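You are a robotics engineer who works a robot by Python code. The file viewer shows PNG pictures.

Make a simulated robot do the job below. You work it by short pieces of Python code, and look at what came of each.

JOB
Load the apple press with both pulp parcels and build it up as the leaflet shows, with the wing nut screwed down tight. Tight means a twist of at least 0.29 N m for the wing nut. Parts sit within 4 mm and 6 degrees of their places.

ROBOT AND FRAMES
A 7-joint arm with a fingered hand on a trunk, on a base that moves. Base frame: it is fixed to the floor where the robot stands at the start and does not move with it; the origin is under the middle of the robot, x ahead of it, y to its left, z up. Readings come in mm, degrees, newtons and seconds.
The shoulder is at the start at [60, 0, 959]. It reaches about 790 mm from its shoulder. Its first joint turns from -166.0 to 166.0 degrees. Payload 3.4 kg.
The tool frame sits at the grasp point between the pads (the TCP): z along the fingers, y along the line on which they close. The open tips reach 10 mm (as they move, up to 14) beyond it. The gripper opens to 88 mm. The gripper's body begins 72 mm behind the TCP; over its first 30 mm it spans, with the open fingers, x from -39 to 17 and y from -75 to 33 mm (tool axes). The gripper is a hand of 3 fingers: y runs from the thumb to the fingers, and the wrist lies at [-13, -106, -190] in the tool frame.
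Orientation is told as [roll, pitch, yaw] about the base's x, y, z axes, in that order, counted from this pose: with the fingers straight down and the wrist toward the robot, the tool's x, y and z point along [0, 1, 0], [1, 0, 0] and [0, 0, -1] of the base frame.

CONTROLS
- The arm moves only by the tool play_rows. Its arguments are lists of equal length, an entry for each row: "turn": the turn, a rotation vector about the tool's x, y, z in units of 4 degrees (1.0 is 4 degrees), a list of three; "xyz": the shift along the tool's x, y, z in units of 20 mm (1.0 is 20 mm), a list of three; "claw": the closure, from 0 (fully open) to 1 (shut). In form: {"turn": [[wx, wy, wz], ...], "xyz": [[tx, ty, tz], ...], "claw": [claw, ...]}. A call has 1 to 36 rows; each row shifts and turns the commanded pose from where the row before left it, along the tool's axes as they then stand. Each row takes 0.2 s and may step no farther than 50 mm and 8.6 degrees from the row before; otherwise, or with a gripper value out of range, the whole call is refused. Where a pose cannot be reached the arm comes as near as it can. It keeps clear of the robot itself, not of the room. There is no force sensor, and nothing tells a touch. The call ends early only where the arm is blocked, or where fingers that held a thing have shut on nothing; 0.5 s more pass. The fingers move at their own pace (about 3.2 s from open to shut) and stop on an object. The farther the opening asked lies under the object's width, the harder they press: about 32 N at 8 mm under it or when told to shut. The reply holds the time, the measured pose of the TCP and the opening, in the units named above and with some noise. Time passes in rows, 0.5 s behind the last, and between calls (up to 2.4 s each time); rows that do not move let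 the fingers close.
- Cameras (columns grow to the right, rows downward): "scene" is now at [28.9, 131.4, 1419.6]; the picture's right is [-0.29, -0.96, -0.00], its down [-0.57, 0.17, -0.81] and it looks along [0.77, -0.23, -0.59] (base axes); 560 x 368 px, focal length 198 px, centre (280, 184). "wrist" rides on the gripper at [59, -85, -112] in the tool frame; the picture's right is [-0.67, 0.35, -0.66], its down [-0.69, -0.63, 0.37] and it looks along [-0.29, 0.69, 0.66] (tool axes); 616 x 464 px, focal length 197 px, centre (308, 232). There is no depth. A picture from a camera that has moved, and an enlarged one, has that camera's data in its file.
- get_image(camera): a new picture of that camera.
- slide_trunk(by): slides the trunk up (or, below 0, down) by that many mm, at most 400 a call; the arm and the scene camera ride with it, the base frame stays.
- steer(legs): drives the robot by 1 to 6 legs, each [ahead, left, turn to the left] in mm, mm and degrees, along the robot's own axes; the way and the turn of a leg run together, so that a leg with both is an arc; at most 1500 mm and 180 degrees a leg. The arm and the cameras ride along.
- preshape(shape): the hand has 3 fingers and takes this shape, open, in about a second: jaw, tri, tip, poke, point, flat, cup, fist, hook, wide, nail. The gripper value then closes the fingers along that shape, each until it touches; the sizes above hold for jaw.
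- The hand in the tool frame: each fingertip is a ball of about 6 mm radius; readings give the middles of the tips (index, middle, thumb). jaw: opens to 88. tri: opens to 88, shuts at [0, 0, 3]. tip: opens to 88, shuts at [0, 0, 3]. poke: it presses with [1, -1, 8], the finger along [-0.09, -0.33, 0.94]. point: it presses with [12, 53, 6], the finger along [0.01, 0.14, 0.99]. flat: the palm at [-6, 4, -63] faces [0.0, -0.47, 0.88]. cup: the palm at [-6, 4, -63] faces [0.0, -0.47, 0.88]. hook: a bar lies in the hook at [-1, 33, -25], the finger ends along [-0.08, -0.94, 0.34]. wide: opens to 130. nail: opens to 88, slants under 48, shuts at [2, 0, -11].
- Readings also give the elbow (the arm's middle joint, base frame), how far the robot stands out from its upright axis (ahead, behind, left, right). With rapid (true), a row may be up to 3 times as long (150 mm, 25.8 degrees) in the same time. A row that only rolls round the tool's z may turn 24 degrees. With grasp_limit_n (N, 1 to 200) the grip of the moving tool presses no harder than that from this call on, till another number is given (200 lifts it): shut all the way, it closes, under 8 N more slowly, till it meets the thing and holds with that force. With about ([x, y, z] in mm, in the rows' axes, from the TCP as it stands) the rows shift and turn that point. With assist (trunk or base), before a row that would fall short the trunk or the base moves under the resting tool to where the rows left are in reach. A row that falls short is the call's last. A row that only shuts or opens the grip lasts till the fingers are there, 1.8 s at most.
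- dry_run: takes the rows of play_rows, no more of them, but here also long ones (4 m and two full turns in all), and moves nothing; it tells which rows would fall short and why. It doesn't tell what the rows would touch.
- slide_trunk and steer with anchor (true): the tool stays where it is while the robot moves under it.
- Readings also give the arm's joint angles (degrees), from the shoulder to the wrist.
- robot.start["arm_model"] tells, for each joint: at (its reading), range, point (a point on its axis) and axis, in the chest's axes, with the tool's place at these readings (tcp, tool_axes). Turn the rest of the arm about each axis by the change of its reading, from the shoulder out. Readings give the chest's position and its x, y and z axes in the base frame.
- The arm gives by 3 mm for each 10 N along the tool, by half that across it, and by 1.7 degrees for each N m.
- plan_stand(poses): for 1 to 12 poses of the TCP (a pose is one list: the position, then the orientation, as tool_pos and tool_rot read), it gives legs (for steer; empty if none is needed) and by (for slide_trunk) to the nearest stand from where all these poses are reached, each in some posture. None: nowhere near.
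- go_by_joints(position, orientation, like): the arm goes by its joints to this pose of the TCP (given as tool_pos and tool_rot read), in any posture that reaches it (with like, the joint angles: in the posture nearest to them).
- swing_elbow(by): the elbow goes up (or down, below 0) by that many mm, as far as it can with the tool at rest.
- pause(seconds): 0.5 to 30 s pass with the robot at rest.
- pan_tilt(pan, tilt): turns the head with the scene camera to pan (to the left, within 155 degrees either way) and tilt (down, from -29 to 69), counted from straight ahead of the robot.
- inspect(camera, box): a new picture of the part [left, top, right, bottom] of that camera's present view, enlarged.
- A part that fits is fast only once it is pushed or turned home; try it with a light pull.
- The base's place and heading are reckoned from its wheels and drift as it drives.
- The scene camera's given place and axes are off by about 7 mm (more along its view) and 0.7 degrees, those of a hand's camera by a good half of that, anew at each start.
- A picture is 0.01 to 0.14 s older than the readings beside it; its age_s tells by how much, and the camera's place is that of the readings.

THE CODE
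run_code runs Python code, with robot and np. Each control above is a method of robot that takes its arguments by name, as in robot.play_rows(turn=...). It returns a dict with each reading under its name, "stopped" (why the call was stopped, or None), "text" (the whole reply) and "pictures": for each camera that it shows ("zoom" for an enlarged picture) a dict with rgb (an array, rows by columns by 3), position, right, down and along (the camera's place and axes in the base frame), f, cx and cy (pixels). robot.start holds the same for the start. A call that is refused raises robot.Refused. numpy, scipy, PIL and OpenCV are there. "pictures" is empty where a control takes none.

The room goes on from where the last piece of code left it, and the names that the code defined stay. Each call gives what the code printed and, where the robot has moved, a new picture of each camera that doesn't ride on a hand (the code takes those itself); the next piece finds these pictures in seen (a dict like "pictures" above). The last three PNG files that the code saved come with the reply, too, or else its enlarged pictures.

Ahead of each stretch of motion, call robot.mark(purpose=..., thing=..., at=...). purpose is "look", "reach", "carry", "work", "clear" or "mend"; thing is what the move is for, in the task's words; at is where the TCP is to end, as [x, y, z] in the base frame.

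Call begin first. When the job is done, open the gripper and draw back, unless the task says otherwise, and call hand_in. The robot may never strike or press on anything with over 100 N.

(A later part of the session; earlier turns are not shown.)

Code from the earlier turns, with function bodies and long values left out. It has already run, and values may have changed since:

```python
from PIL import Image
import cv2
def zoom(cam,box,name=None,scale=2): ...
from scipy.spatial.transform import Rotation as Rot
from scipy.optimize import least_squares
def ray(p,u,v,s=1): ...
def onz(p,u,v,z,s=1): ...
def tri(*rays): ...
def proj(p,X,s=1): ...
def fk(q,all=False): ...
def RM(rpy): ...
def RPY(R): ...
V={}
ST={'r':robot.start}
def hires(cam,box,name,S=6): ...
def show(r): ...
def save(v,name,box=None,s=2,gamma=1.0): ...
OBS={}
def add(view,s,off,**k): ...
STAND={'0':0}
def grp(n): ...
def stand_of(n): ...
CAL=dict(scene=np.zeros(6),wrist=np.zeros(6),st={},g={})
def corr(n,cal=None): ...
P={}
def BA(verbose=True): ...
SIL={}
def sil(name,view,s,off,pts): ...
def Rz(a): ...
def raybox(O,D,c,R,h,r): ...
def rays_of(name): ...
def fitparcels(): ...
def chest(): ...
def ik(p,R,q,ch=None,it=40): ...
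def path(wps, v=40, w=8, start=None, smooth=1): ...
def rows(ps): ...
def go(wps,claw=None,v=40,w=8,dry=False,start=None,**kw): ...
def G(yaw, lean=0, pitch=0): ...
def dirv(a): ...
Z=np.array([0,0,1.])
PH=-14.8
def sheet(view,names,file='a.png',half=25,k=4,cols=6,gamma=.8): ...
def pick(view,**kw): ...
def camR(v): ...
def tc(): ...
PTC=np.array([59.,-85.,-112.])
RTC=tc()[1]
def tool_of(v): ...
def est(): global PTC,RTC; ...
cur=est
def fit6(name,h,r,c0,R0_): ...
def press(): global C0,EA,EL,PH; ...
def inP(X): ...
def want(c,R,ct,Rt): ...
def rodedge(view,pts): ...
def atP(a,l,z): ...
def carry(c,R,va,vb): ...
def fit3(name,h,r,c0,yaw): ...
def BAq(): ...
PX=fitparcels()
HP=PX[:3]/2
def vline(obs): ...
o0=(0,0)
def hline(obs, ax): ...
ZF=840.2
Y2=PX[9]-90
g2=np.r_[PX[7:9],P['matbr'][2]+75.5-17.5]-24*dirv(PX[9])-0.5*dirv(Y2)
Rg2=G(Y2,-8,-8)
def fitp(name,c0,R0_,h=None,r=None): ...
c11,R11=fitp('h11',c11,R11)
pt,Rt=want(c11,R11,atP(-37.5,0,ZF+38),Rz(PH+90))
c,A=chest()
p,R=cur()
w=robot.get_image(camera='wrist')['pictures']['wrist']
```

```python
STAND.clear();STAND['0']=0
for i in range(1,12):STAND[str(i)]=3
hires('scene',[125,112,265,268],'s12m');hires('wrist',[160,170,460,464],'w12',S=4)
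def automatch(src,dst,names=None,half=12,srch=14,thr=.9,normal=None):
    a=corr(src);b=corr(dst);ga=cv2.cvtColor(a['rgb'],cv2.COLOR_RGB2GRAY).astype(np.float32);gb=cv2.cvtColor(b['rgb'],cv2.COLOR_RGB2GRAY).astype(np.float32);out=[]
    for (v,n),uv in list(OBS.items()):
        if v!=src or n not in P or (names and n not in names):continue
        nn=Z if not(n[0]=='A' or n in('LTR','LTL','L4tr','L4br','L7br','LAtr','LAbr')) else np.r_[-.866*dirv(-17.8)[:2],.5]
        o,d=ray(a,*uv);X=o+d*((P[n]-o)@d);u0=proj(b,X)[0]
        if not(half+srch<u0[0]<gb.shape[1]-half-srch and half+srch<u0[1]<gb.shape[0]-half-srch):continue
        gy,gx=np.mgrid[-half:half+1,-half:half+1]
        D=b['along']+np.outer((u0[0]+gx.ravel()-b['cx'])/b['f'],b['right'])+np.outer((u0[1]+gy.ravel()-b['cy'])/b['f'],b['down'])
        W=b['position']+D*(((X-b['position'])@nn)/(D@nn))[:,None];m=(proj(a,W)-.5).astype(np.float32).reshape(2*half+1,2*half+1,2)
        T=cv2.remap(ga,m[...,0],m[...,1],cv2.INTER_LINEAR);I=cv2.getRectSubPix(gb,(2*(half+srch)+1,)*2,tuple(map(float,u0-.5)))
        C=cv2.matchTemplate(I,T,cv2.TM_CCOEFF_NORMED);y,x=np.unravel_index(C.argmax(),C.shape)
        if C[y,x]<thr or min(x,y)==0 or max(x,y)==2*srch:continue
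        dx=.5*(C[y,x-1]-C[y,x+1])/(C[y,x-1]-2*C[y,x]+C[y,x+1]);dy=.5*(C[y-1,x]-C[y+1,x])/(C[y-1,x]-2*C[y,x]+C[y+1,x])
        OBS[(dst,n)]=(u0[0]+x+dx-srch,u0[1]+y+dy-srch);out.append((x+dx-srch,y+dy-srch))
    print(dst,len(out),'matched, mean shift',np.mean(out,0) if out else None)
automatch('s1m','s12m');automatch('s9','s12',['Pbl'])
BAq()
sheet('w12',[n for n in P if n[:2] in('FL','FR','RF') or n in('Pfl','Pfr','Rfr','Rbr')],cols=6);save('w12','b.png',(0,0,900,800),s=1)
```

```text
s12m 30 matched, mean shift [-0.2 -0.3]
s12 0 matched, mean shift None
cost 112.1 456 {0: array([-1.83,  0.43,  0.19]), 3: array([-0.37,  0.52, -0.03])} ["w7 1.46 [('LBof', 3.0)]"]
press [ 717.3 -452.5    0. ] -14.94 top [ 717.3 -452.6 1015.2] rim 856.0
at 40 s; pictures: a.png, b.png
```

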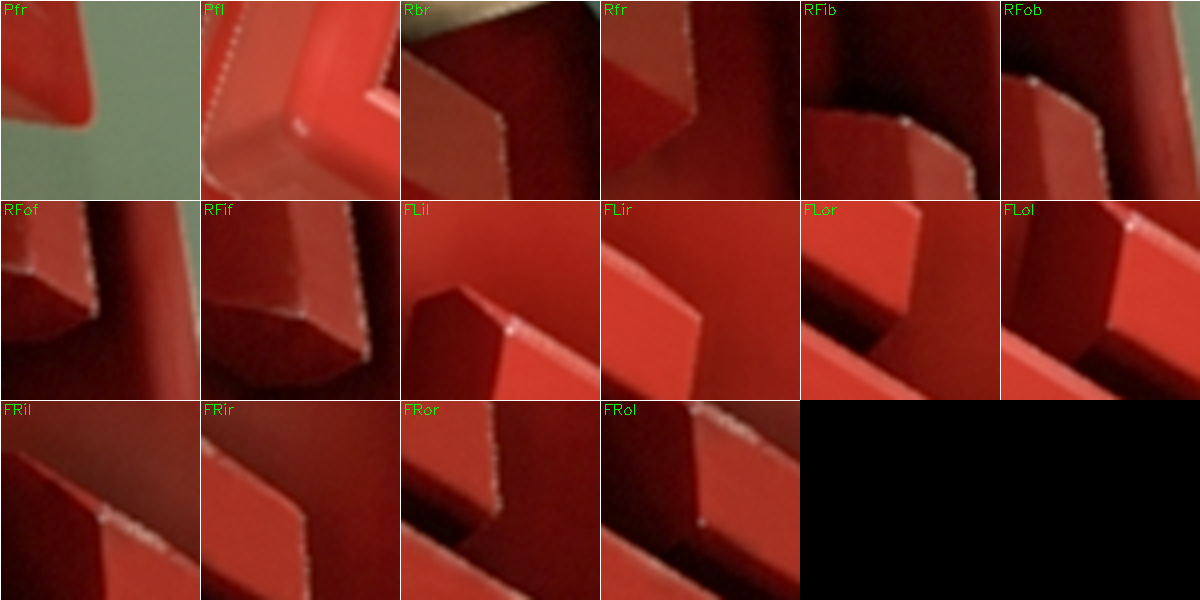

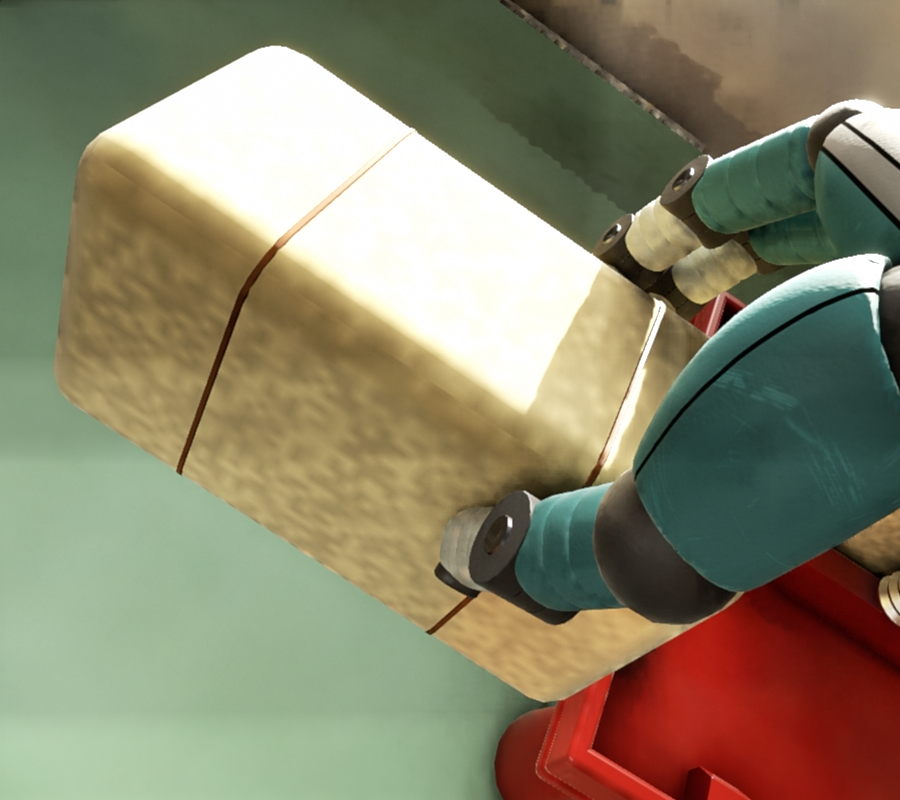

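```python
pick('w12',Pfr=(95,127),Pfl=(295,128),Rbr=(502,116),Rfr=(696,112),RFib=(905,120),RFob=(1098,120),RFof=(97,315),RFif=(303,315),FLil=(510,326),FLir=(702,319),FLor=(907,319),FLol=(1107,326),FRil=(101,513),FRir=(303,515),FRor=(500,514),FRol=(700,524))
add('s12',2,o0,Pbl=(194,341))
BAq();print(CAL['g']['w12'])
sil('h12','w12',1,o0,[(140,112),(235,60),(340,82),(480,174),(640,288),(72,210),(57,350),(110,428),(300,549),(500,675),(590,683),(680,633)])
sil('h12','s12',2,o0,[(70,487),(200,468),(90,750),(240,728)])
sil('h12+','w12',1,o0,[(390,150),(300,224),(233,320),(186,452)]);sil('h12-','w12',1,o0,[(445,619),(600,462)])
sil('h12+','s12',2,o0,[(128,504),(158,566),(162,630),(132,735)])
c12,R12=fitp('h12',*carry(c11,R11,'w11','w12'));p,R=cur();print('TCP in parcel',R12.T@(p-c12))
pt,Rt=want(c12,R12,atP(-37.5,-0.5,ZF+38),Rz(PH+90));print(inP(pt),RPY(Rt))
wp=[(atP(-80,20,950),Rt),(atP(-76,-28,948),Rt,25),(pt+45*Z-6*EA-7*EL,Rt,18)]
def ok(wp,**k):
    T,X=rows(path(wp,**k));tx=robot.dry_run(turn=T[:36],xyz=X[:36],claw=[ST['claw']]*len(T[:36]))['text'];print(len(T),tx.split('\nfingertips')[0]);return tx.startswith('every')
if ok(wp+[(pt,Rt)]):
    go(wp,v=35)
    hires('wrist',[60,60,460,464],'w13',S=3);save('w13','a.png',s=1,gamma=.8)
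```

```text
cost 119.9 490 {0: array([-2.37,  0.48,  0.17]), 3: array([-0.92,  0.29, -0.05])} ["w7 1.52 [('LBof', 3.0)]"]
press [ 716.3 -452.7    0. ] -15.01 top [ 716.4 -452.8 1014.6] rim 855.4
[ 0.1 -0.2 -0.   0.   0.  -0. ]
h12 c [ 686.5 -254.9  931. ] rpy [ 1.9 -0.3 74.1] res [ 0.1  0.1 -0.6  0.1 -0.5  0.1  0.3 -0.1 -0.1 -0.3  0.1  0.2 -0.   0.2 -0.4 -0.1 -0.6  0.  -0.1  0.2  0.  -0.  -0.5  0.5 -0.   0. ]
TCP in parcel [-23.5   0.1  20.6]
[-37.6 -24.  898.8] [ 16.9  -6.4 -14. ]
10 every row is in reach
stopped: None | t 43.0 pos [666.8, -471.4, 942.3] rot [17.0, -6.3, -14.2] w 39.6 
 q [31.2, 58.1, -43.2, 62.1, 84.5, 80.1, -81.0] base [305.8, 6.2, -17.3] chest [304.9, 6.2, 1058.5] tips [[4.8, 28.4, 2.6], [-8.8, 27.7, 4.3], [0.7, -31.3, 3.0]]
err [ 0.6 -0.9 -1.9] [ 0.1  0.  -0.2]
at 43 s; pictures: scene, a.png
```

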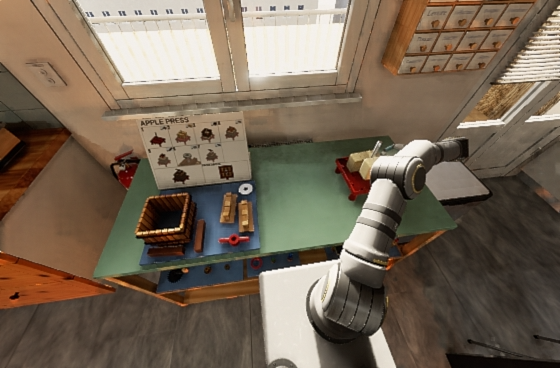

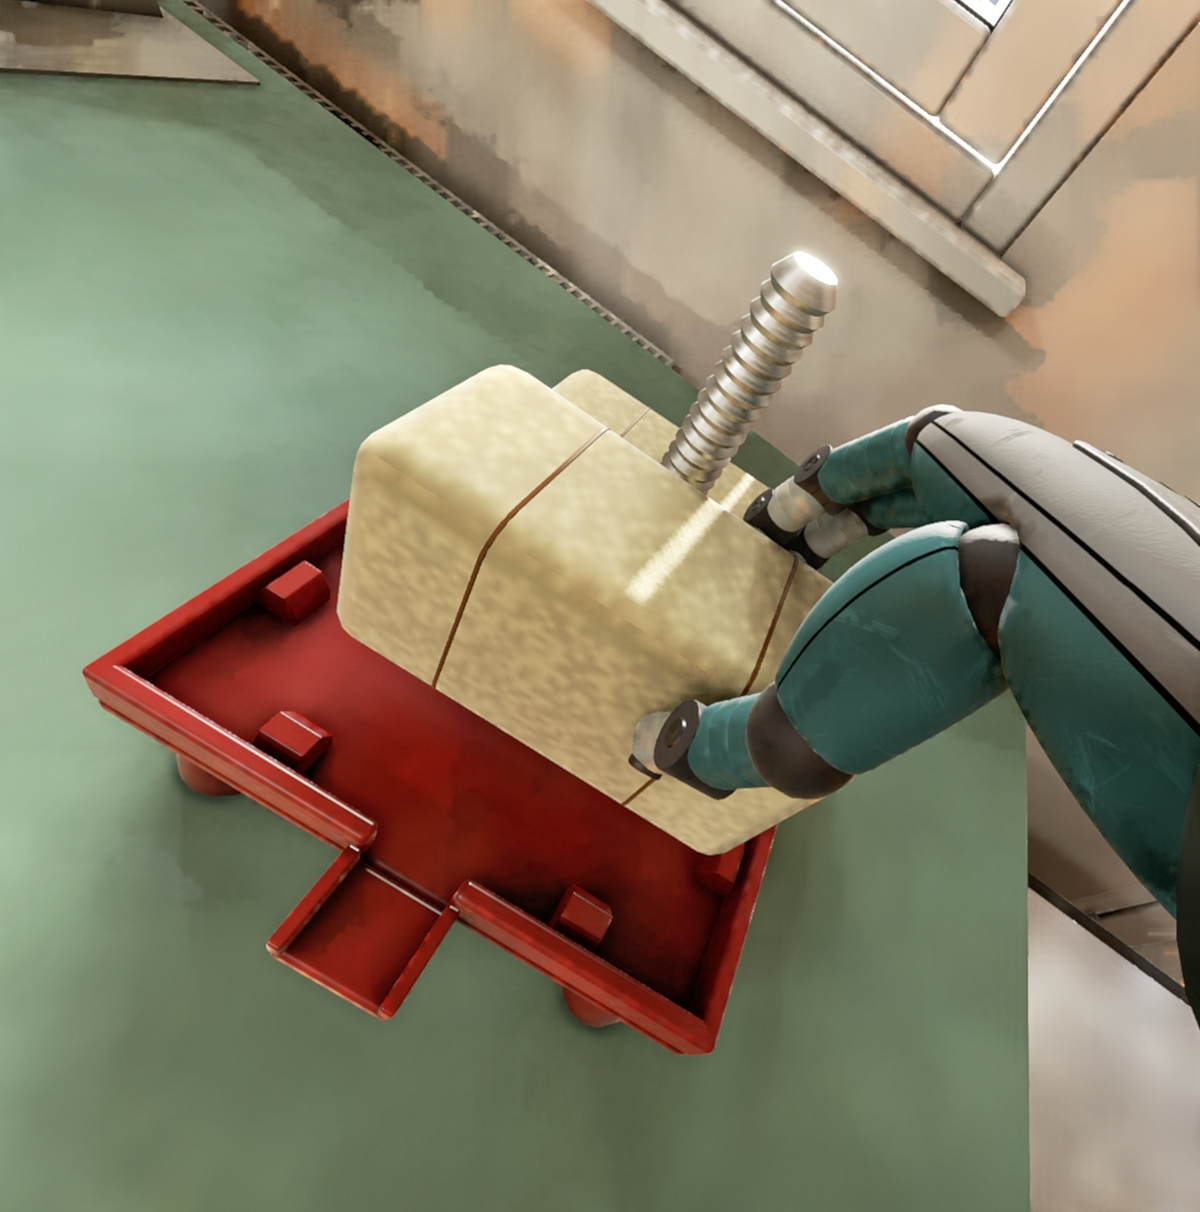

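```python
add('w13',1,o0,top=(816,268),Pfl=(82,669),Pfr=(713,1053),LFob=(304,560),LFib=(322,571),LFif=(286,599),LFof=(267,587),FLil=(281,713),FLir=(322,736),FRil=(573,892),FRir=(612,915))
hires('scene',[320,130,413,205],'s13');save('s13','b.png',gamma=.8)
BAq();print(CAL['g']['w13'])
c13,R13=carry(c12,R12,'w12','w13');print(inP(c13),Rot.from_matrix(R13).as_euler('xyz',degrees=True))
```

```text
cost 131.7 512 {0: array([-1.89, -0.24,  0.16]), 3: array([-0.24, -0.37, -0.04])} ["w7 1.53 [('LBof', 3.0)]"]
press [ 717.4 -453.1    0. ] -15.01 top [ 717.5 -453.4 1014.1] rim 855.1
[-0.2 -0.  -0.7 -0.  -0.1 -0. ]
[-44.6  -8.1 921.3] [ 0.1 -0.2 74.8]
at 43 s; pictures: b.png
```

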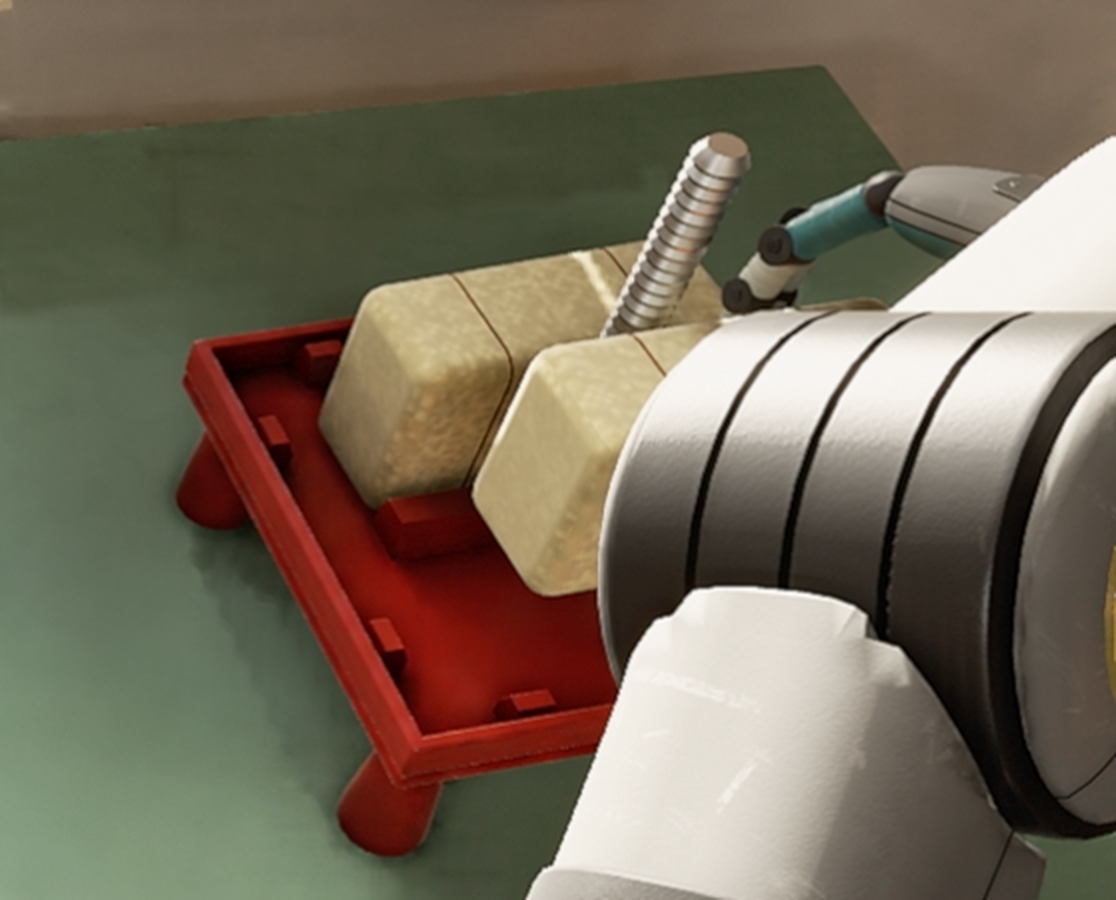

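```python
automatch('s9','s13',['top','Pbl','Tbr','Rbl','LFib','LBib','FLir'],thr=.85);automatch('s1p','s13',['Pfl','LFof','LBof','FLol'],thr=.85)
BAq();ZF=P['Pbl'][2]-15.8
sil('h13','w13',1,o0,[(400,417),(470,377),(550,388),(650,456),(780,545),(350,500),(340,590),(380,654),(500,725),(670,832),(750,840),(810,807)])
sil('h13','s13',2,o0,[(580,341),(690,325),(845,299),(520,390),(485,462),(492,532),(518,572),(575,593)])
sil('h13+','w13',1,o0,[(590,443),(520,506),(473,580),(441,668)]);sil('h13-','w13',1,o0,[(790,577),(760,660),(638,792)])
c13,R13=fitp('h13',c13,R13);print(inP(c13))
sil('q1','s13',2,o0,[(410,279),(520,261),(625,243),(353,320),(329,388),(345,472)])
c,R=fit6('q1',HP,PX[3],atP(37,0,ZF+HP[2]),Rz(PH-90));print(inP(c))
pt,Rt=want(c13,R13,atP(-37.6,-0.4,ZF+37.3),Rz(PH+90));print(inP(pt),RPY(Rt))
if np.linalg.norm(inP(c13)-[-44.6,-8.1,921.3])<2:
    go([(pt+22*Z-2*EA-2.5*EL,Rt,14),(pt+6*Z-.5*EA-.5*EL,Rt,8),(pt,Rt,4)])
    hires('wrist',[60,60,460,464],'w14',S=3);save('w14','a.png',s=1,gamma=.8)
    hires('scene',[320,130,413,205],'s14');save('s14','b.png',gamma=.8)
```

```text
s13 7 matched, mean shift [-1. -0.]
s13 4 matched, mean shift [-1.1  0. ]
cost 137.5 534 {0: array([-1.85, -0.17,  0.16]), 3: array([-0.19, -0.3 , -0.04])} ["w7 1.59 [('LBof', 3.4)]"]
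press [ 717.4 -453.     0. ] -15.0 top [ 717.6 -453.3 1014. ] rim 855.1
h13 c [ 672.3 -449.3  921.8] rpy [-0.3 -0.5 75.8] res [ 0.2  0.1 -0.2 -0.2 -0.3 -0.1  0.3 -0.  -0.6 -0.2  0.5  0.3  0.3 -0.1  0.3  0.   0.   0.1 -0.2  0.2 -0.3  0.  -0.2  0.1 -0.4 -0.1 -0.2]
[-44.6  -8.  921.8]
q1 c [ 753.4 -462.2  876.9] rpy [   0.8   -1.6 -104.3] rms 0.52
[ 37.1   0.4 876.9]
[-37.1 -23.8 896.8] [ 16.5  -6.  -15. ]
stopped: None | t 44.7 pos [674.5, -464.9, 898.1] rot [16.2, -6.2, -14.6] w 39.6 
 q [28.7, 60.9, -42.8, 66.4, 87.8, 75.9, -85.9] base [305.8, 6.3, -17.3] chest [305.0, 6.3, 1058.9] tips [[4.8, 28.4, 2.6], [-8.8, 27.7, 4.3], [0.7, -31.3, 3.0]]
err [-1.   1.8  1.7] [-0.3 -0.1  0.4]
at 45 s; pictures: scene, a.png, b.png
```

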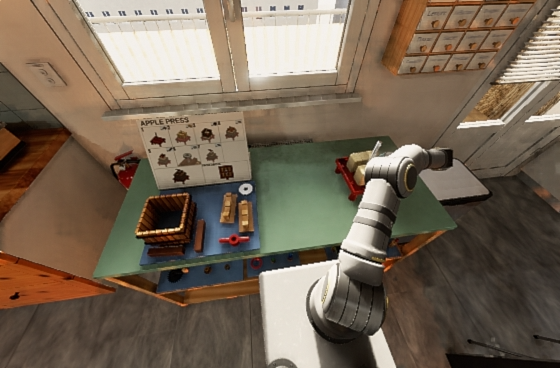

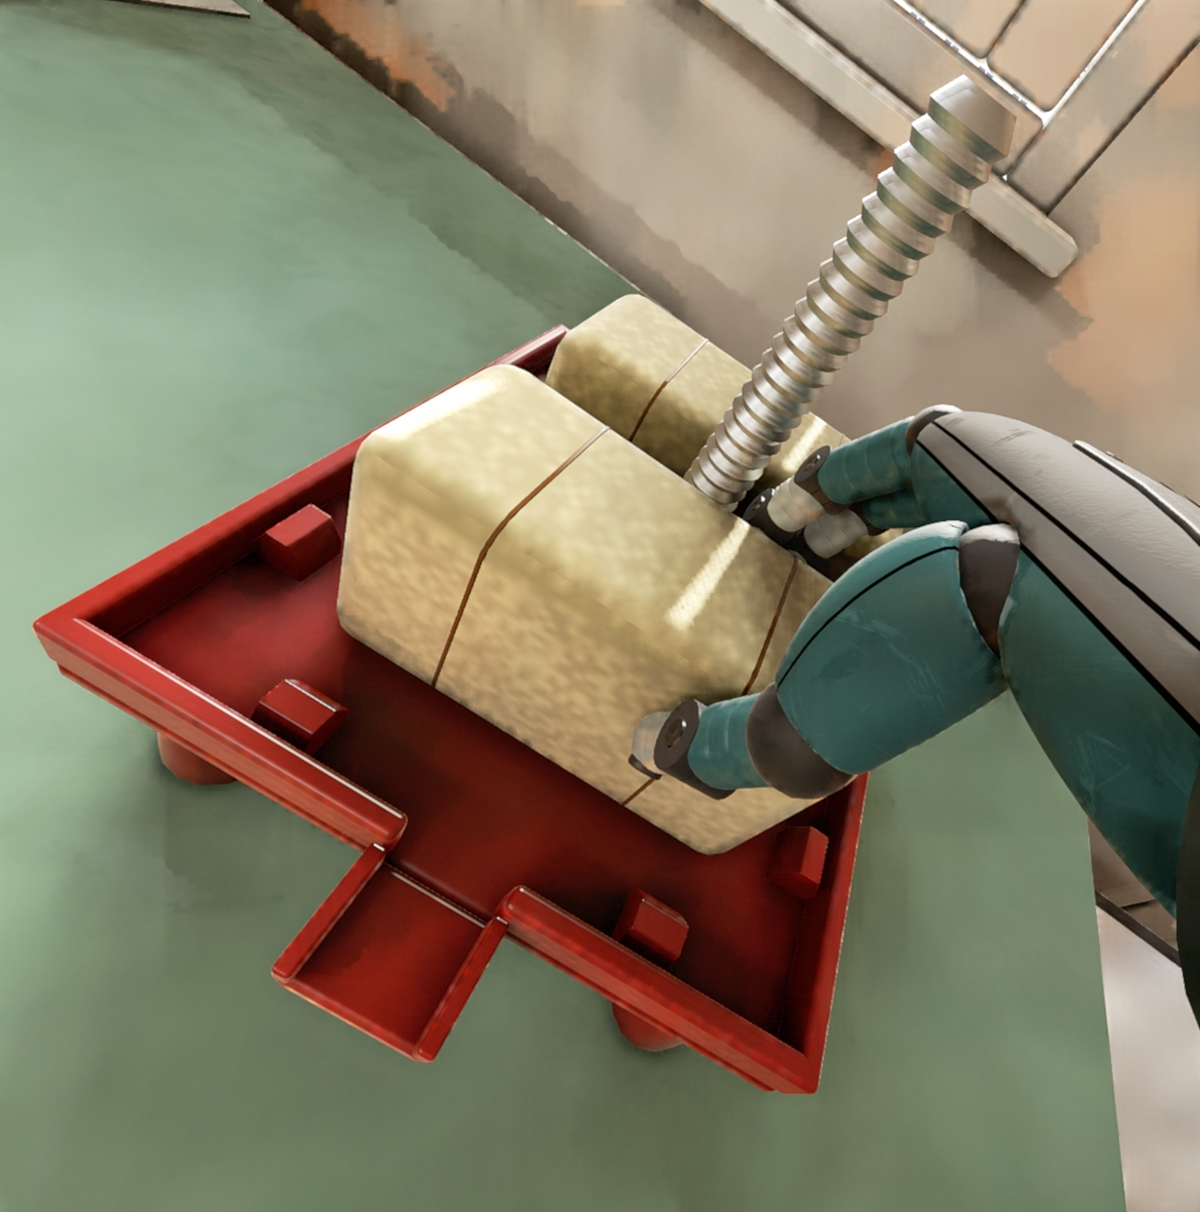

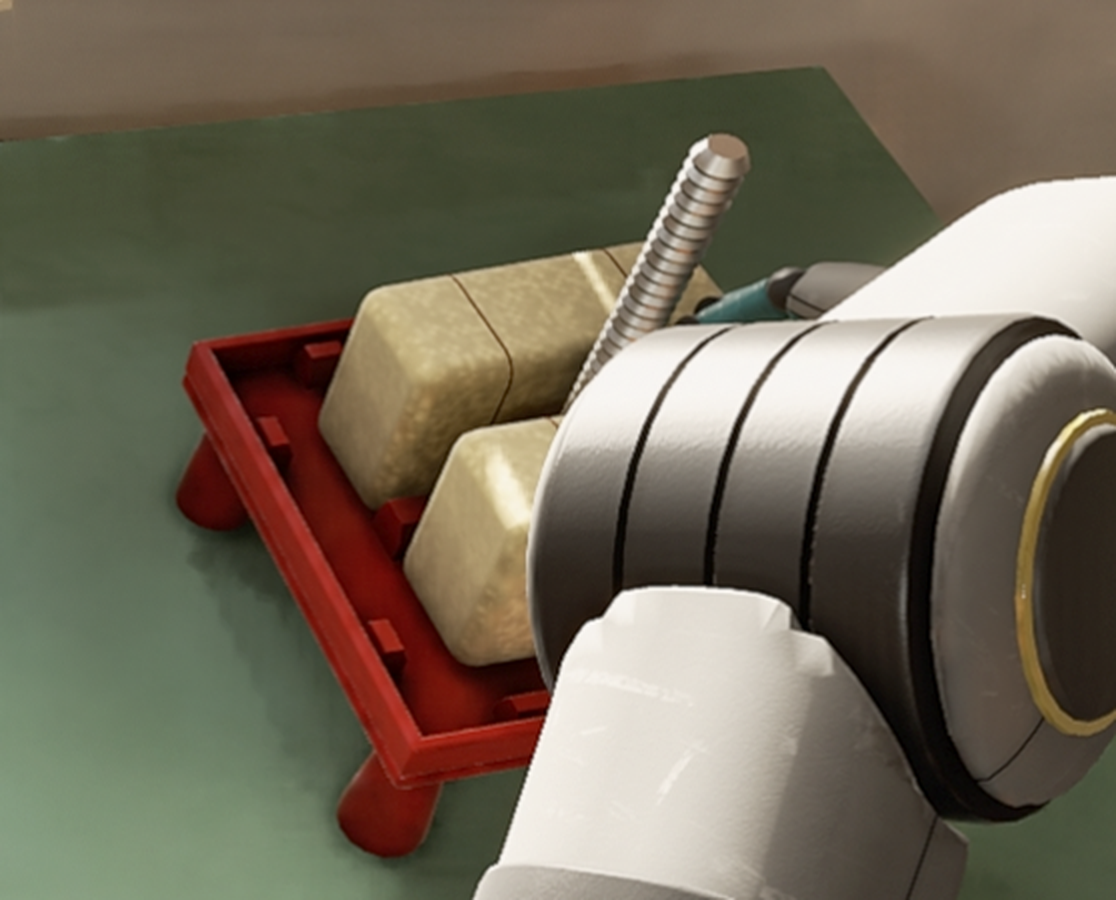

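```python
automatch('w13','w14',['Pfl','Pfr','LFob','LFib','LFif','LFof','FLil','FLir','FRil','FRir'],thr=.85);automatch('s13','s14')
BAq();ZF=P['Pbl'][2]-15.8
c14,R14=carry(c13,R13,'w13','w14');print(inP(c14),ZF+38,Rot.from_matrix(R14).as_euler('xyz',degrees=True),CAL['g']['w14'])
sil('q1','w14',1,o0,[(590,316),(680,320),(735,359),(835,430),(553,360)])
sil('q1-','w14',1,o0,[(698,350),(675,374),(640,424)]);sil('q1-','w8',1,o0,[(528,552),(485,630),(425,656),(315,626)]);sil('q1-','s9',2,o0,[(470,263),(512,317),(515,374),(472,458)]);sil('q1+','s9',2,o0,[(616,234),(636,256)])
c,R=fitp('q1',atP(37,0,ZF+HP[2]),Rz(PH-90));print(inP(c))
```

```text
w14 10 matched, mean shift [-4.4  0.1]
s14 9 matched, mean shift [-1.  -0.2]
cost 151.6 572 {0: array([-1.78,  0.07,  0.16]), 3: array([-0.16, -0.02, -0.04])} ["w7 1.62 [('LBof', 3.6)]"]
press [ 717.4 -452.6    0. ] -14.98 top [ 717.6 -452.9 1014. ] rim 855.2
[-38.4   0.6 879.1] 877.4183891438048 [-0.2  0.2 75.4] [ 0.5 -0.1 -0.  -0.   0.   0. ]
q1 c [ 753.6 -462.2  876.3] rpy [  -0.5   -0.5 -103.6] res [-1.5 -0.6  0.3  0.1  0.1 -0.5 -0.9  0.7 -0.3 -0.1  0.2  0.5 -0.1  0.   0.1  0.3  0.9 -0.2  0.   0.9  0.8  0.6  0.2  0.1  0.8  0.7  0.1  0.7  0.3
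 -0.  -0.6  0.3 -0.3 -0.  -0.2 -0.4 -0.3 -0.2  0.   0.2  0.  -0.1 -0.2  0.4  0.8]
[ 37.4   0.1 876.3]
at 45 s; pictures: none, as the robot has not moved
```

```python
p,R=cur();p1_=p-3.2*Z-0.8*EL+0.5*EA
go([(p1_,R,2)])
p,R=cur()
robot.mark(purpose='clear',thing='second pulp parcel',at=(p-60*R[:,2]).tolist())
p1_=p-1*EL-0.5*EA
go([(p1_,R)]*5+[(p1_+8*Z-4*EL,R),(p1_+24*Z-10*EL,R),(p1_+50*Z-15*EL-5*EA,R)],claw=.365)
hires('wrist',[60,60,460,464],'w15',S=3);save('w15','a.png',(0,200,1000,1150),s=1,gamma=.8)
```

```text
stopped: None | t 45.4 pos [674.4, -465.2, 898.0] rot [16.2, -6.2, -14.6] w 39.6 
 q [29.0, 61.2, -42.6, 66.2, 87.9, 75.8, -86.1] base [305.8, 6.3, -17.3] chest [305.9, 6.7, 1059.0] tips [[4.8, 28.4, 2.6], [-8.8, 27.7, 4.3], [0.7, -31.3, 3.0]]
err [-0.6  0.1  1.8] [-0.1 -0.  -0. ]
stopped: None | t 47.5 pos [664.5, -479.6, 944.1] rot [16.3, -6.2, -14.6] w 56.9 
 q [32.0, 59.0, -43.6, 59.8, 84.7, 80.1, -79.9] base [305.8, 6.2, -17.3] chest [305.7, 6.8, 1058.9] tips [[5.3, 34.3, 3.3], [-9.6, 34.9, 4.3], [-0.2, -34.6, 3.3]]
err [-0.  -0.1 -2.2] [ 0.2 -0.   0. ]
at 48 s; pictures: scene, a.png
```

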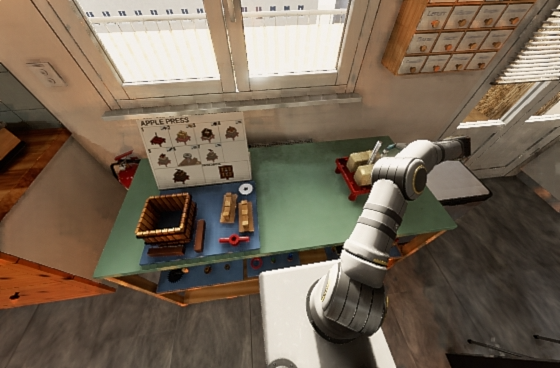

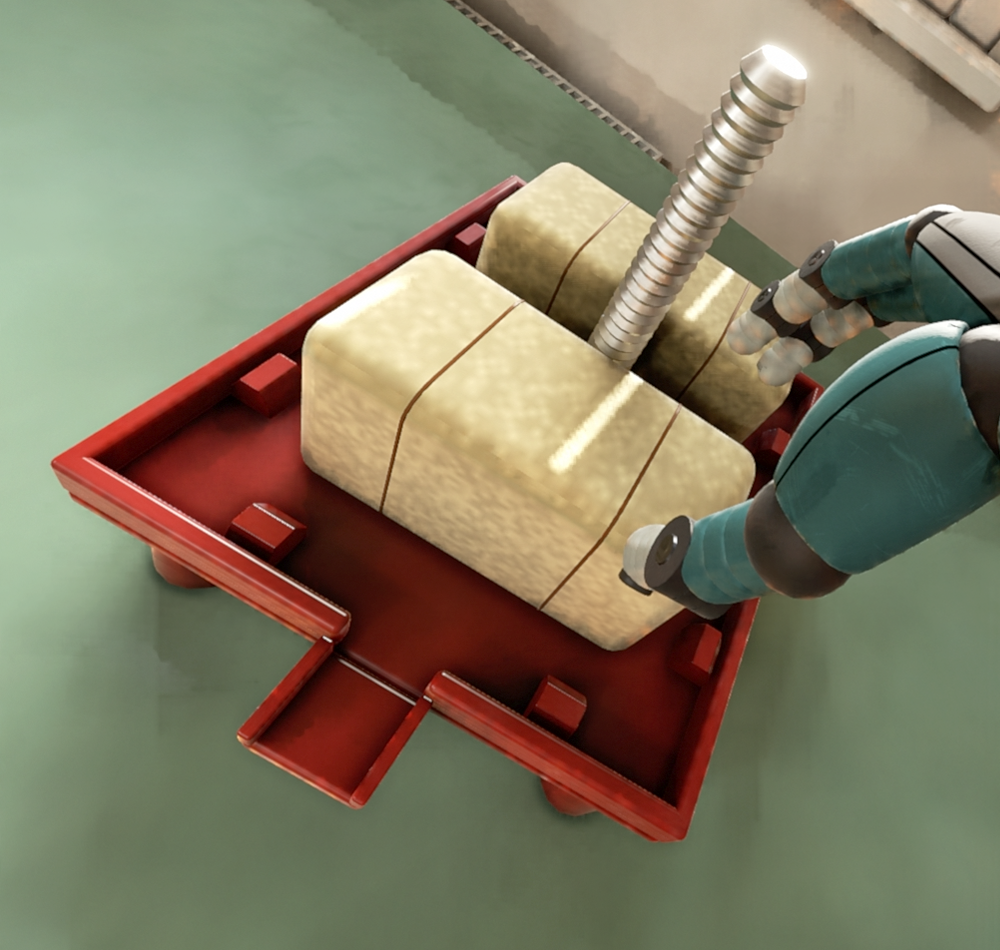

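```python
automatch('w13','w15',thr=.85);BAq();ZF=P['Pbl'][2]-16.3
of=(0,200)
sil('q2','w15',1,of,[(350,298),(410,262),(480,273),(570,330),(710,426),(302,380),(302,440),(345,490),(450,554),(580,634),(645,632)])
sil('q2+','w15',1,of,[(505,316),(435,378),(399,435),(385,497)]);sil('q2-','w15',1,of,[(668,428),(622,507),(580,564),(550,597)])
c,R=fitp('q2',atP(-37,0,ZF+HP[2]),Rz(PH+90));print(inP(c))
BC=(P['Hbr']+P['Hfl'])/2;d=P['Hbr']-P['Hfr'];e=P['Hfl']-P['Hfr']
BH=(np.degrees(np.arctan2(d[1],d[0]))+np.degrees(np.arctan2(e[1],e[0]))-90)/2;BC[2]=P['Bbr'][2]
BL={n:Rz(BH).T@(P[n]-BC) for n in ['Bbr','Bbl','Bfl','Brb','Blf','Hbr','Hfr','Hfl']};print(BC,BH,BL,P['matbr'])
gb=BC-73*dirv(BH)+1*dirv(BH+90)-16.5*Z;Rgb=G(BH,0,-20)
wp=[(atP(-95,-30,965),G(-15,-10,-10),30),(gb+75*Z-70*dirv(BH+90),Rgb),(gb+42*Z,Rgb,30)]
if ok(wp+[(gb,Rgb)]) and np.linalg.norm(inP(c)[:2]-[-38,0])<2.2:
    robot.mark(purpose='reach',thing='basket',at=gb.tolist())
    go(wp,claw=.66)
    hires('wrist',[0,0,460,464],'w16',S=3);save('w16','a.png',s=.9,gamma=.8)
    hires('scene',[320,130,413,210],'s16');save('s16','b.png',gamma=.8)
```

```text
w15 10 matched, mean shift [ 0.8 -0.1]
cost 156.4 592 {0: array([-1.82,  0.15,  0.16]), 3: array([-0.12, -0.03, -0.05])} ["w7 1.63 [('LBof', 3.6)]"]
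press [ 717.3 -452.9    0. ] -14.99 top [ 717.6 -453.3 1013.9] rim 855.2
q2 c [ 680.  -442.3  875.8] rpy [-0.8 -0.4 75.3] res [ 0.7 -0.2 -0.3  0.5 -0.2  0.2  0.1 -0.  -0.1  0.  -0.3 -0.3  0.1 -0.1 -0.3  0.  -0.2  0.1  0.3]
[-38.8   0.6 875.8]
[864.  351.7 891. ] -19.68270472282866 {'Bbr': array([ 75.6, -68.2,   0. ]), 'Bbl': array([75.4, 68.2, -0. ]), 'Bfl': array([-75.7,  68.3,  -0.1]), 'Brb': array([ 67.8, -76.2,   0.1]), 'Blf': array([-68. ,  75.7,   0.1]), 'Hbr': array([ 77.9, -78.1, -13.6]), 'Hfr': array([-77.4, -77.7, -13.8]), 'Hfl': array([-77.9,  78.1, -13.7])} [934.7  -9.4 790.4]
27 would fall short: row 10, 11, 12, 13, 14, 15, 16, 17, 18, 19, 20, 21, 22, 23, 24, 25, 26, 27 (row 10: joint 4 at its end (1 is at the shoulder); short by 29.0 mm and 1.0 degrees; another posture of the arm reaches the last pose; with assist the robot looks for a place from which the rows are in reach)
at 48 s; pictures: scene
```

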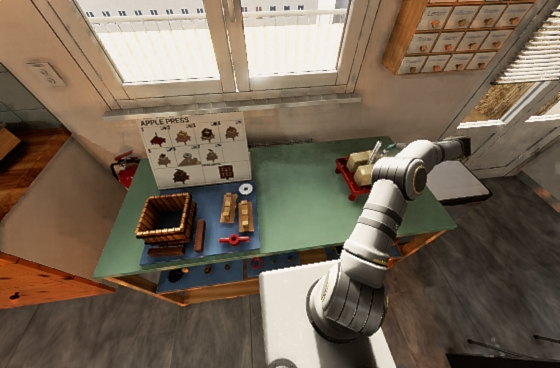

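```python
def atT(a,l,z): return a*dirv(-17.8)+l*dirv(72.2)+z*Z
def inT(X): return Rz(-17.8).T@X
def bez(p0,R0_,ctrl,p1,R1,n=None,v=38):
    pts=[np.array(p0)]+[np.array(c) for c in ctrl]+[np.array(p1)]
    def B(t):
        q=pts
        while len(q)>1:q=[(1-t)*a+t*b for a,b in zip(q[:-1],q[1:])]
        return q[0]
    ts=np.linspace(0,1,200);C=np.array([B(t) for t in ts]);s=np.r_[0,np.cumsum(np.linalg.norm(np.diff(C,axis=0),axis=1))]
    rv=Rot.from_matrix(R0_.T@R1).as_rotvec()
    n=n or int(np.ceil(max(s[-1]/v,np.degrees(np.linalg.norm(rv))/7.5)))+2
    w=np.minimum(1,np.minimum(np.arange(n)+1,n-np.arange(n))/3);u=np.cumsum(w)/w.sum()
    return [(B(np.interp(k*s[-1],s,ts)),R0_@Rot.from_rotvec(rv*k).as_matrix(),49) for k in u]
p,R=cur();print(inT(p),inT(gb))
p1_=atP(-92,-32,962);R1_=G(-15,-12,-6)
wp=[(p1_,R1_,30)]+bez(p1_,R1_,[atT(700,-110,980),atT(1000,50,1000),atT(800,480,990)],gb+42*Z,Rgb,v=45)
print([tuple(inP(w[0]).round()) for w in wp[:8]])
if ok(wp+[(gb,Rgb)]):
    robot.mark(purpose='reach',thing='basket',at=gb.tolist())
    go(wp,claw=.66)
    hires('wrist',[0,0,460,464],'w16',S=3);save('w16','a.png',s=.9,gamma=.8)
    hires('scene',[320,130,413,210],'s16');save('s16','b.png',gamma=.8)
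```

```text
[ 779.5 -253.4  944.9] [642.2 602.4 874.5]
[(np.float64(-92.0), np.float64(-32.0), np.float64(962.0)), (np.float64(-93.0), np.float64(-17.0), np.float64(964.0)), (np.float64(-89.0), np.float64(12.0), np.float64(968.0)), (np.float64(-74.0), np.float64(53.0), np.float64(972.0)), (np.float64(-54.0), np.float64(92.0), np.float64(976.0)), (np.float64(-34.0), np.float64(132.0), np.float64(979.0)), (np.float64(-15.0), np.float64(172.0), np.float64(982.0)), (np.float64(1.0), np.float64(213.0), np.float64(984.0))]
27 every row is in reach
stopped: None | t 53.7 pos [800.1, 378.3, 917.1] rot [-0.3, -19.9, -19.8] w 28.5 
 q [-111.4, 93.1, -94.5, 67.4, 48.1, 56.8, 59.9] base [305.8, 6.3, -17.3] chest [305.7, 9.5, 1058.1] tips [[5.2, 21.3, 3.9], [-8.3, 21.3, 3.9], [0.1, -21.8, 3.1]]
err [3.7 0.5 0.5] [-0.2  0.2 -0.2]
at 54 s; pictures: scene, a.png, b.png
```

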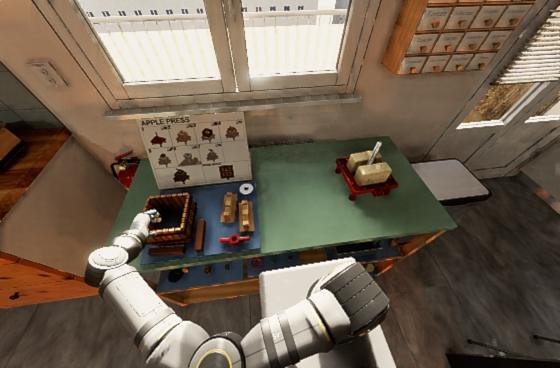

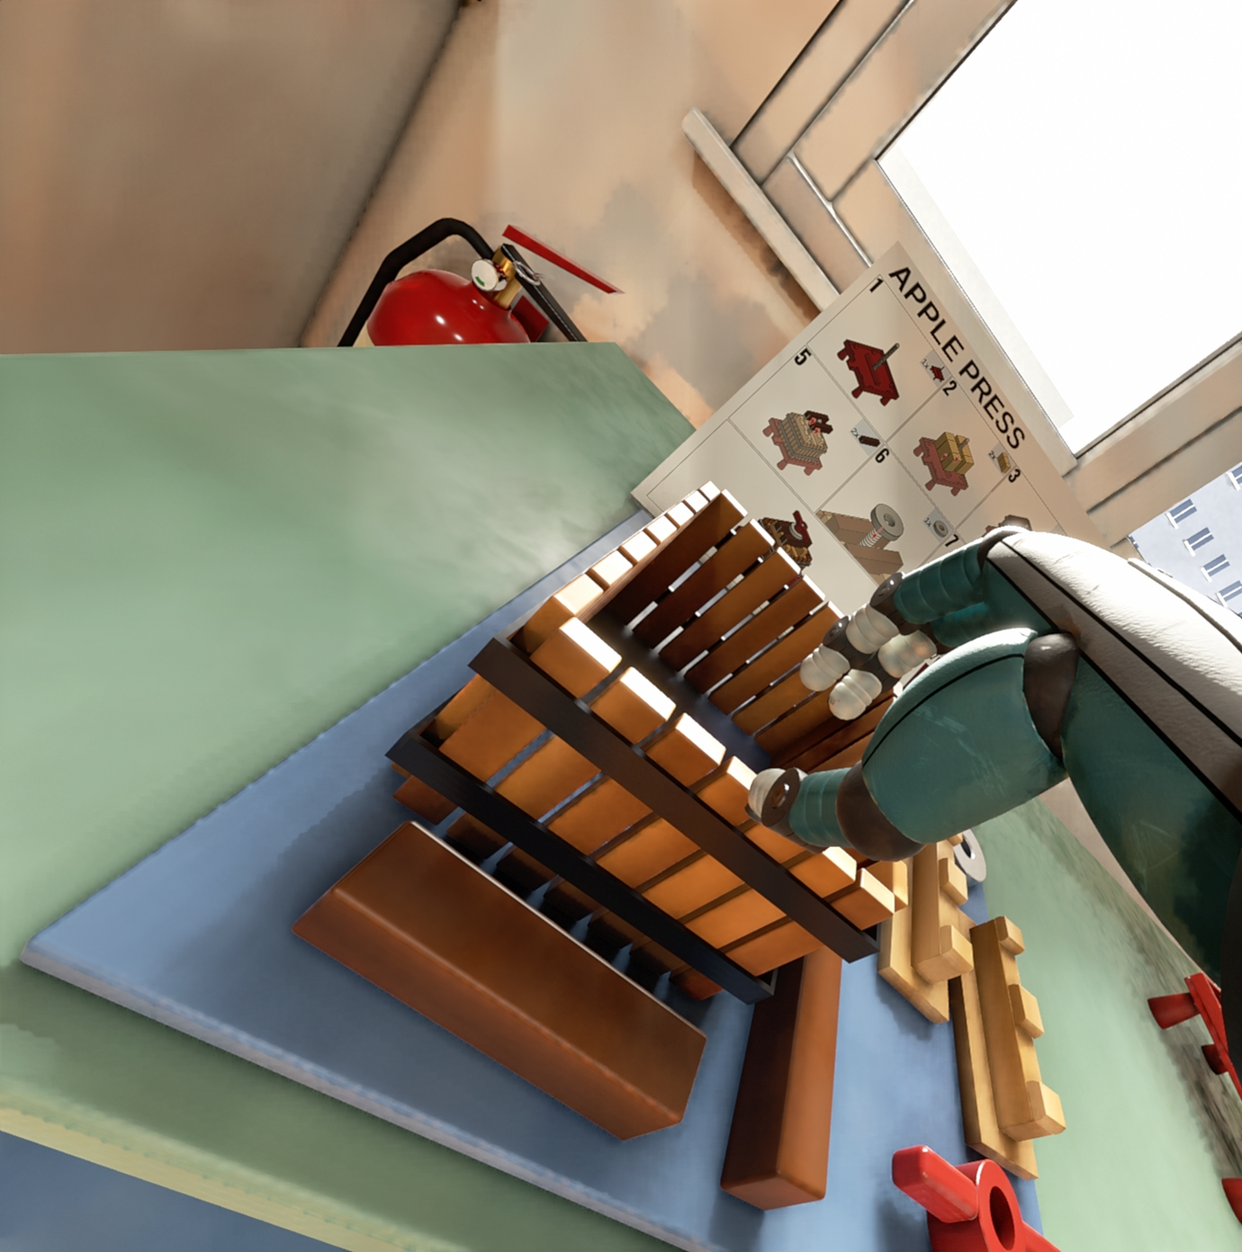

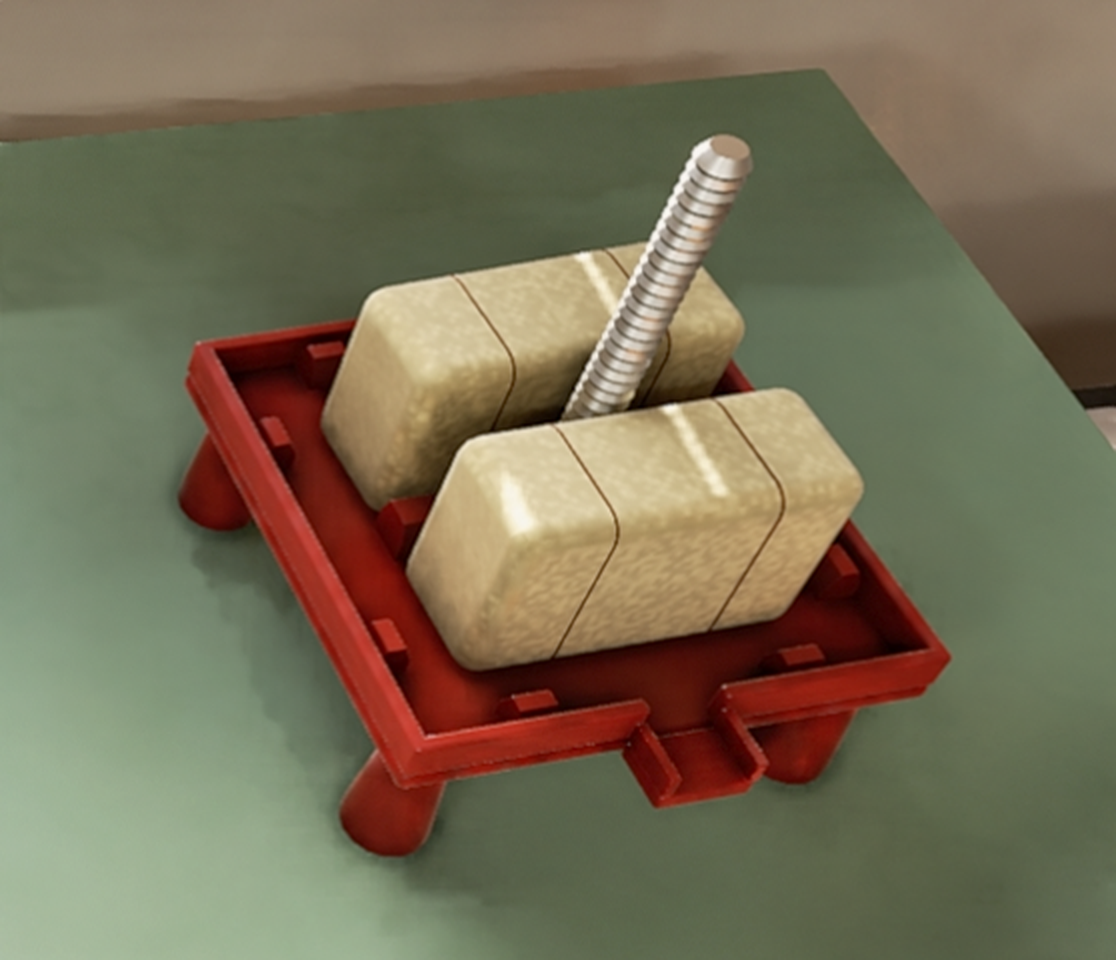

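```python
add('w16',.9,o0,Hfl=(495,638),Hfr=(879,950),Bfl=(558,630),Blf=(551,598),k1fl=(335,888),k1bl=(412,820),k1br=(707,1038),k1fr=(681,1123),k2fl=(778,1175),k2fr=(826,1199),matfl=(26,945),LTL=(898,241),b2fr=(1038,1178))
automatch('s13','s16');BAq();print(CAL['g']['w16'],ST['r']['elbow'])
BC=(P['Hbr']+P['Hfl'])/2;d=P['Hbr']-P['Hfr'];e=P['Hfl']-P['Hfr']
BH=(np.degrees(np.arctan2(d[1],d[0]))+np.degrees(np.arctan2(e[1],e[0]))-90)/2;BC[2]=P['Bbr'][2];print(BC,BH)
v=corr('w16')
for n,(u,w),x in [('Hfl',(495,638),-77.8),('Hfl2',(468,665),-77.8),('Hfr',(879,950),-77.8),('Hfr2',(849,963),-77.8),('Gfl',(406,734),-77.8),('Gfl2',(385,755),-77.8),('Gfr',(774,996),-77.8),('Gfr2',(750,1005),-77.8),('bot',(394,796),-76),('botr',(699,1001),-76)]:
    o,d=ray(v,u,w,.9);o=Rz(BH).T@(o-BC);d=Rz(BH).T@d;print(n,o+d*(x-o[0])/d[0])
gb=BC-73*dirv(BH)+1*dirv(BH+90)-16.5*Z;Rgb=G(BH,0,-20)
def curv(view):
    # TCP pose from a registered wrist view
    cal=dict(CAL);v=corr(view);m=CAL['wrist'];R=camR(v)@Rot.from_rotvec(np.radians(m[3:])).as_matrix().T;p=v['position']-R@m[:3];Rt=R@RTC.T;return p-Rt@PTC,Rt
print(cur()[0],curv('w16')[0],PTC,gb)
go([(gb+24*Z,Rgb,12),(gb,Rgb,9)],start=curv('w16'))
go([(gb,Rgb)]*5,claw=1.0,start=(gb,Rgb))
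hires('wrist',[60,60,460,464],'w17',S=3);save('w17','a.png',s=1,gamma=.8)
```

```text
s16 9 matched, mean shift [-0.8 -0.1]
cost 169.6 636 {0: array([-1.75,  0.26,  0.16]), 3: array([-0.01, -0.02, -0.05])} ["w7 1.65 [('LBof', 3.7)]", "w9 1.63 [('L7br', 3.1)]"]
press [ 717.4 -452.7    0. ] -14.97 top [ 717.7 -453.1 1013.9] rim 855.3
[ 0.2 -0.3 -0.2  0.   0.  -0. ] [382.5, 250.3, 1047.7]
[864.1 351.7 890.3] -19.680880446753083
Hfl [-77.8  78.  -13.8]
Hfl2 [-77.8  78.3 -27.5]
Hfr [-77.8 -77.2 -13.8]
Hfr2 [-77.8 -77.5 -27.6]
Gfl [-77.8  77.9 -65.7]
Gfl2 [-77.8  78.2 -79.5]
Gfr [-77.8 -78.6 -66.1]
Gfr2 [-77.8 -78.2 -78.9]
bot [-76.   68.1 -97.5]
botr [-76.  -67.7 -98.4]
[799.2 377.7 917. ] [798.4 377.3 917.3] [  59.   -85.5 -111.4] [795.7 377.2 873.8]
stopped: None | t 55.7 pos [796.5, 376.9, 873.5] rot [0.3, -20.0, -20.0] w 28.5 
 q [-112.3, 94.4, -88.1, 68.2, 43.8, 52.1, 65.6] base [305.8, 6.3, -17.3] chest [306.5, 8.7, 1057.9] tips [[5.2, 21.3, 3.9], [-8.3, 21.3, 3.9], [0.1, -21.8, 3.1]]
err [ 1.4  0.1 -0.6] [ 0.2 -0.1 -0.1]
stopped: None | t 58.6 pos [797.0, 377.3, 873.0] rot [0.2, -19.7, -20.0] w 1.9 
 q [-112.1, 94.3, -88.1, 67.9, 43.7, 52.3, 65.6] base [305.8, 6.2, -17.3] chest [306.7, 8.9, 1057.8] tips [[5.6, 6.1, 2.7], [-10.1, 6.0, 2.9], [0.1, -11.0, 1.9]]
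err [ 1.   0.5 -1.3] [ 0.3  0.2 -0.2]
at 59 s; pictures: scene, a.png
```

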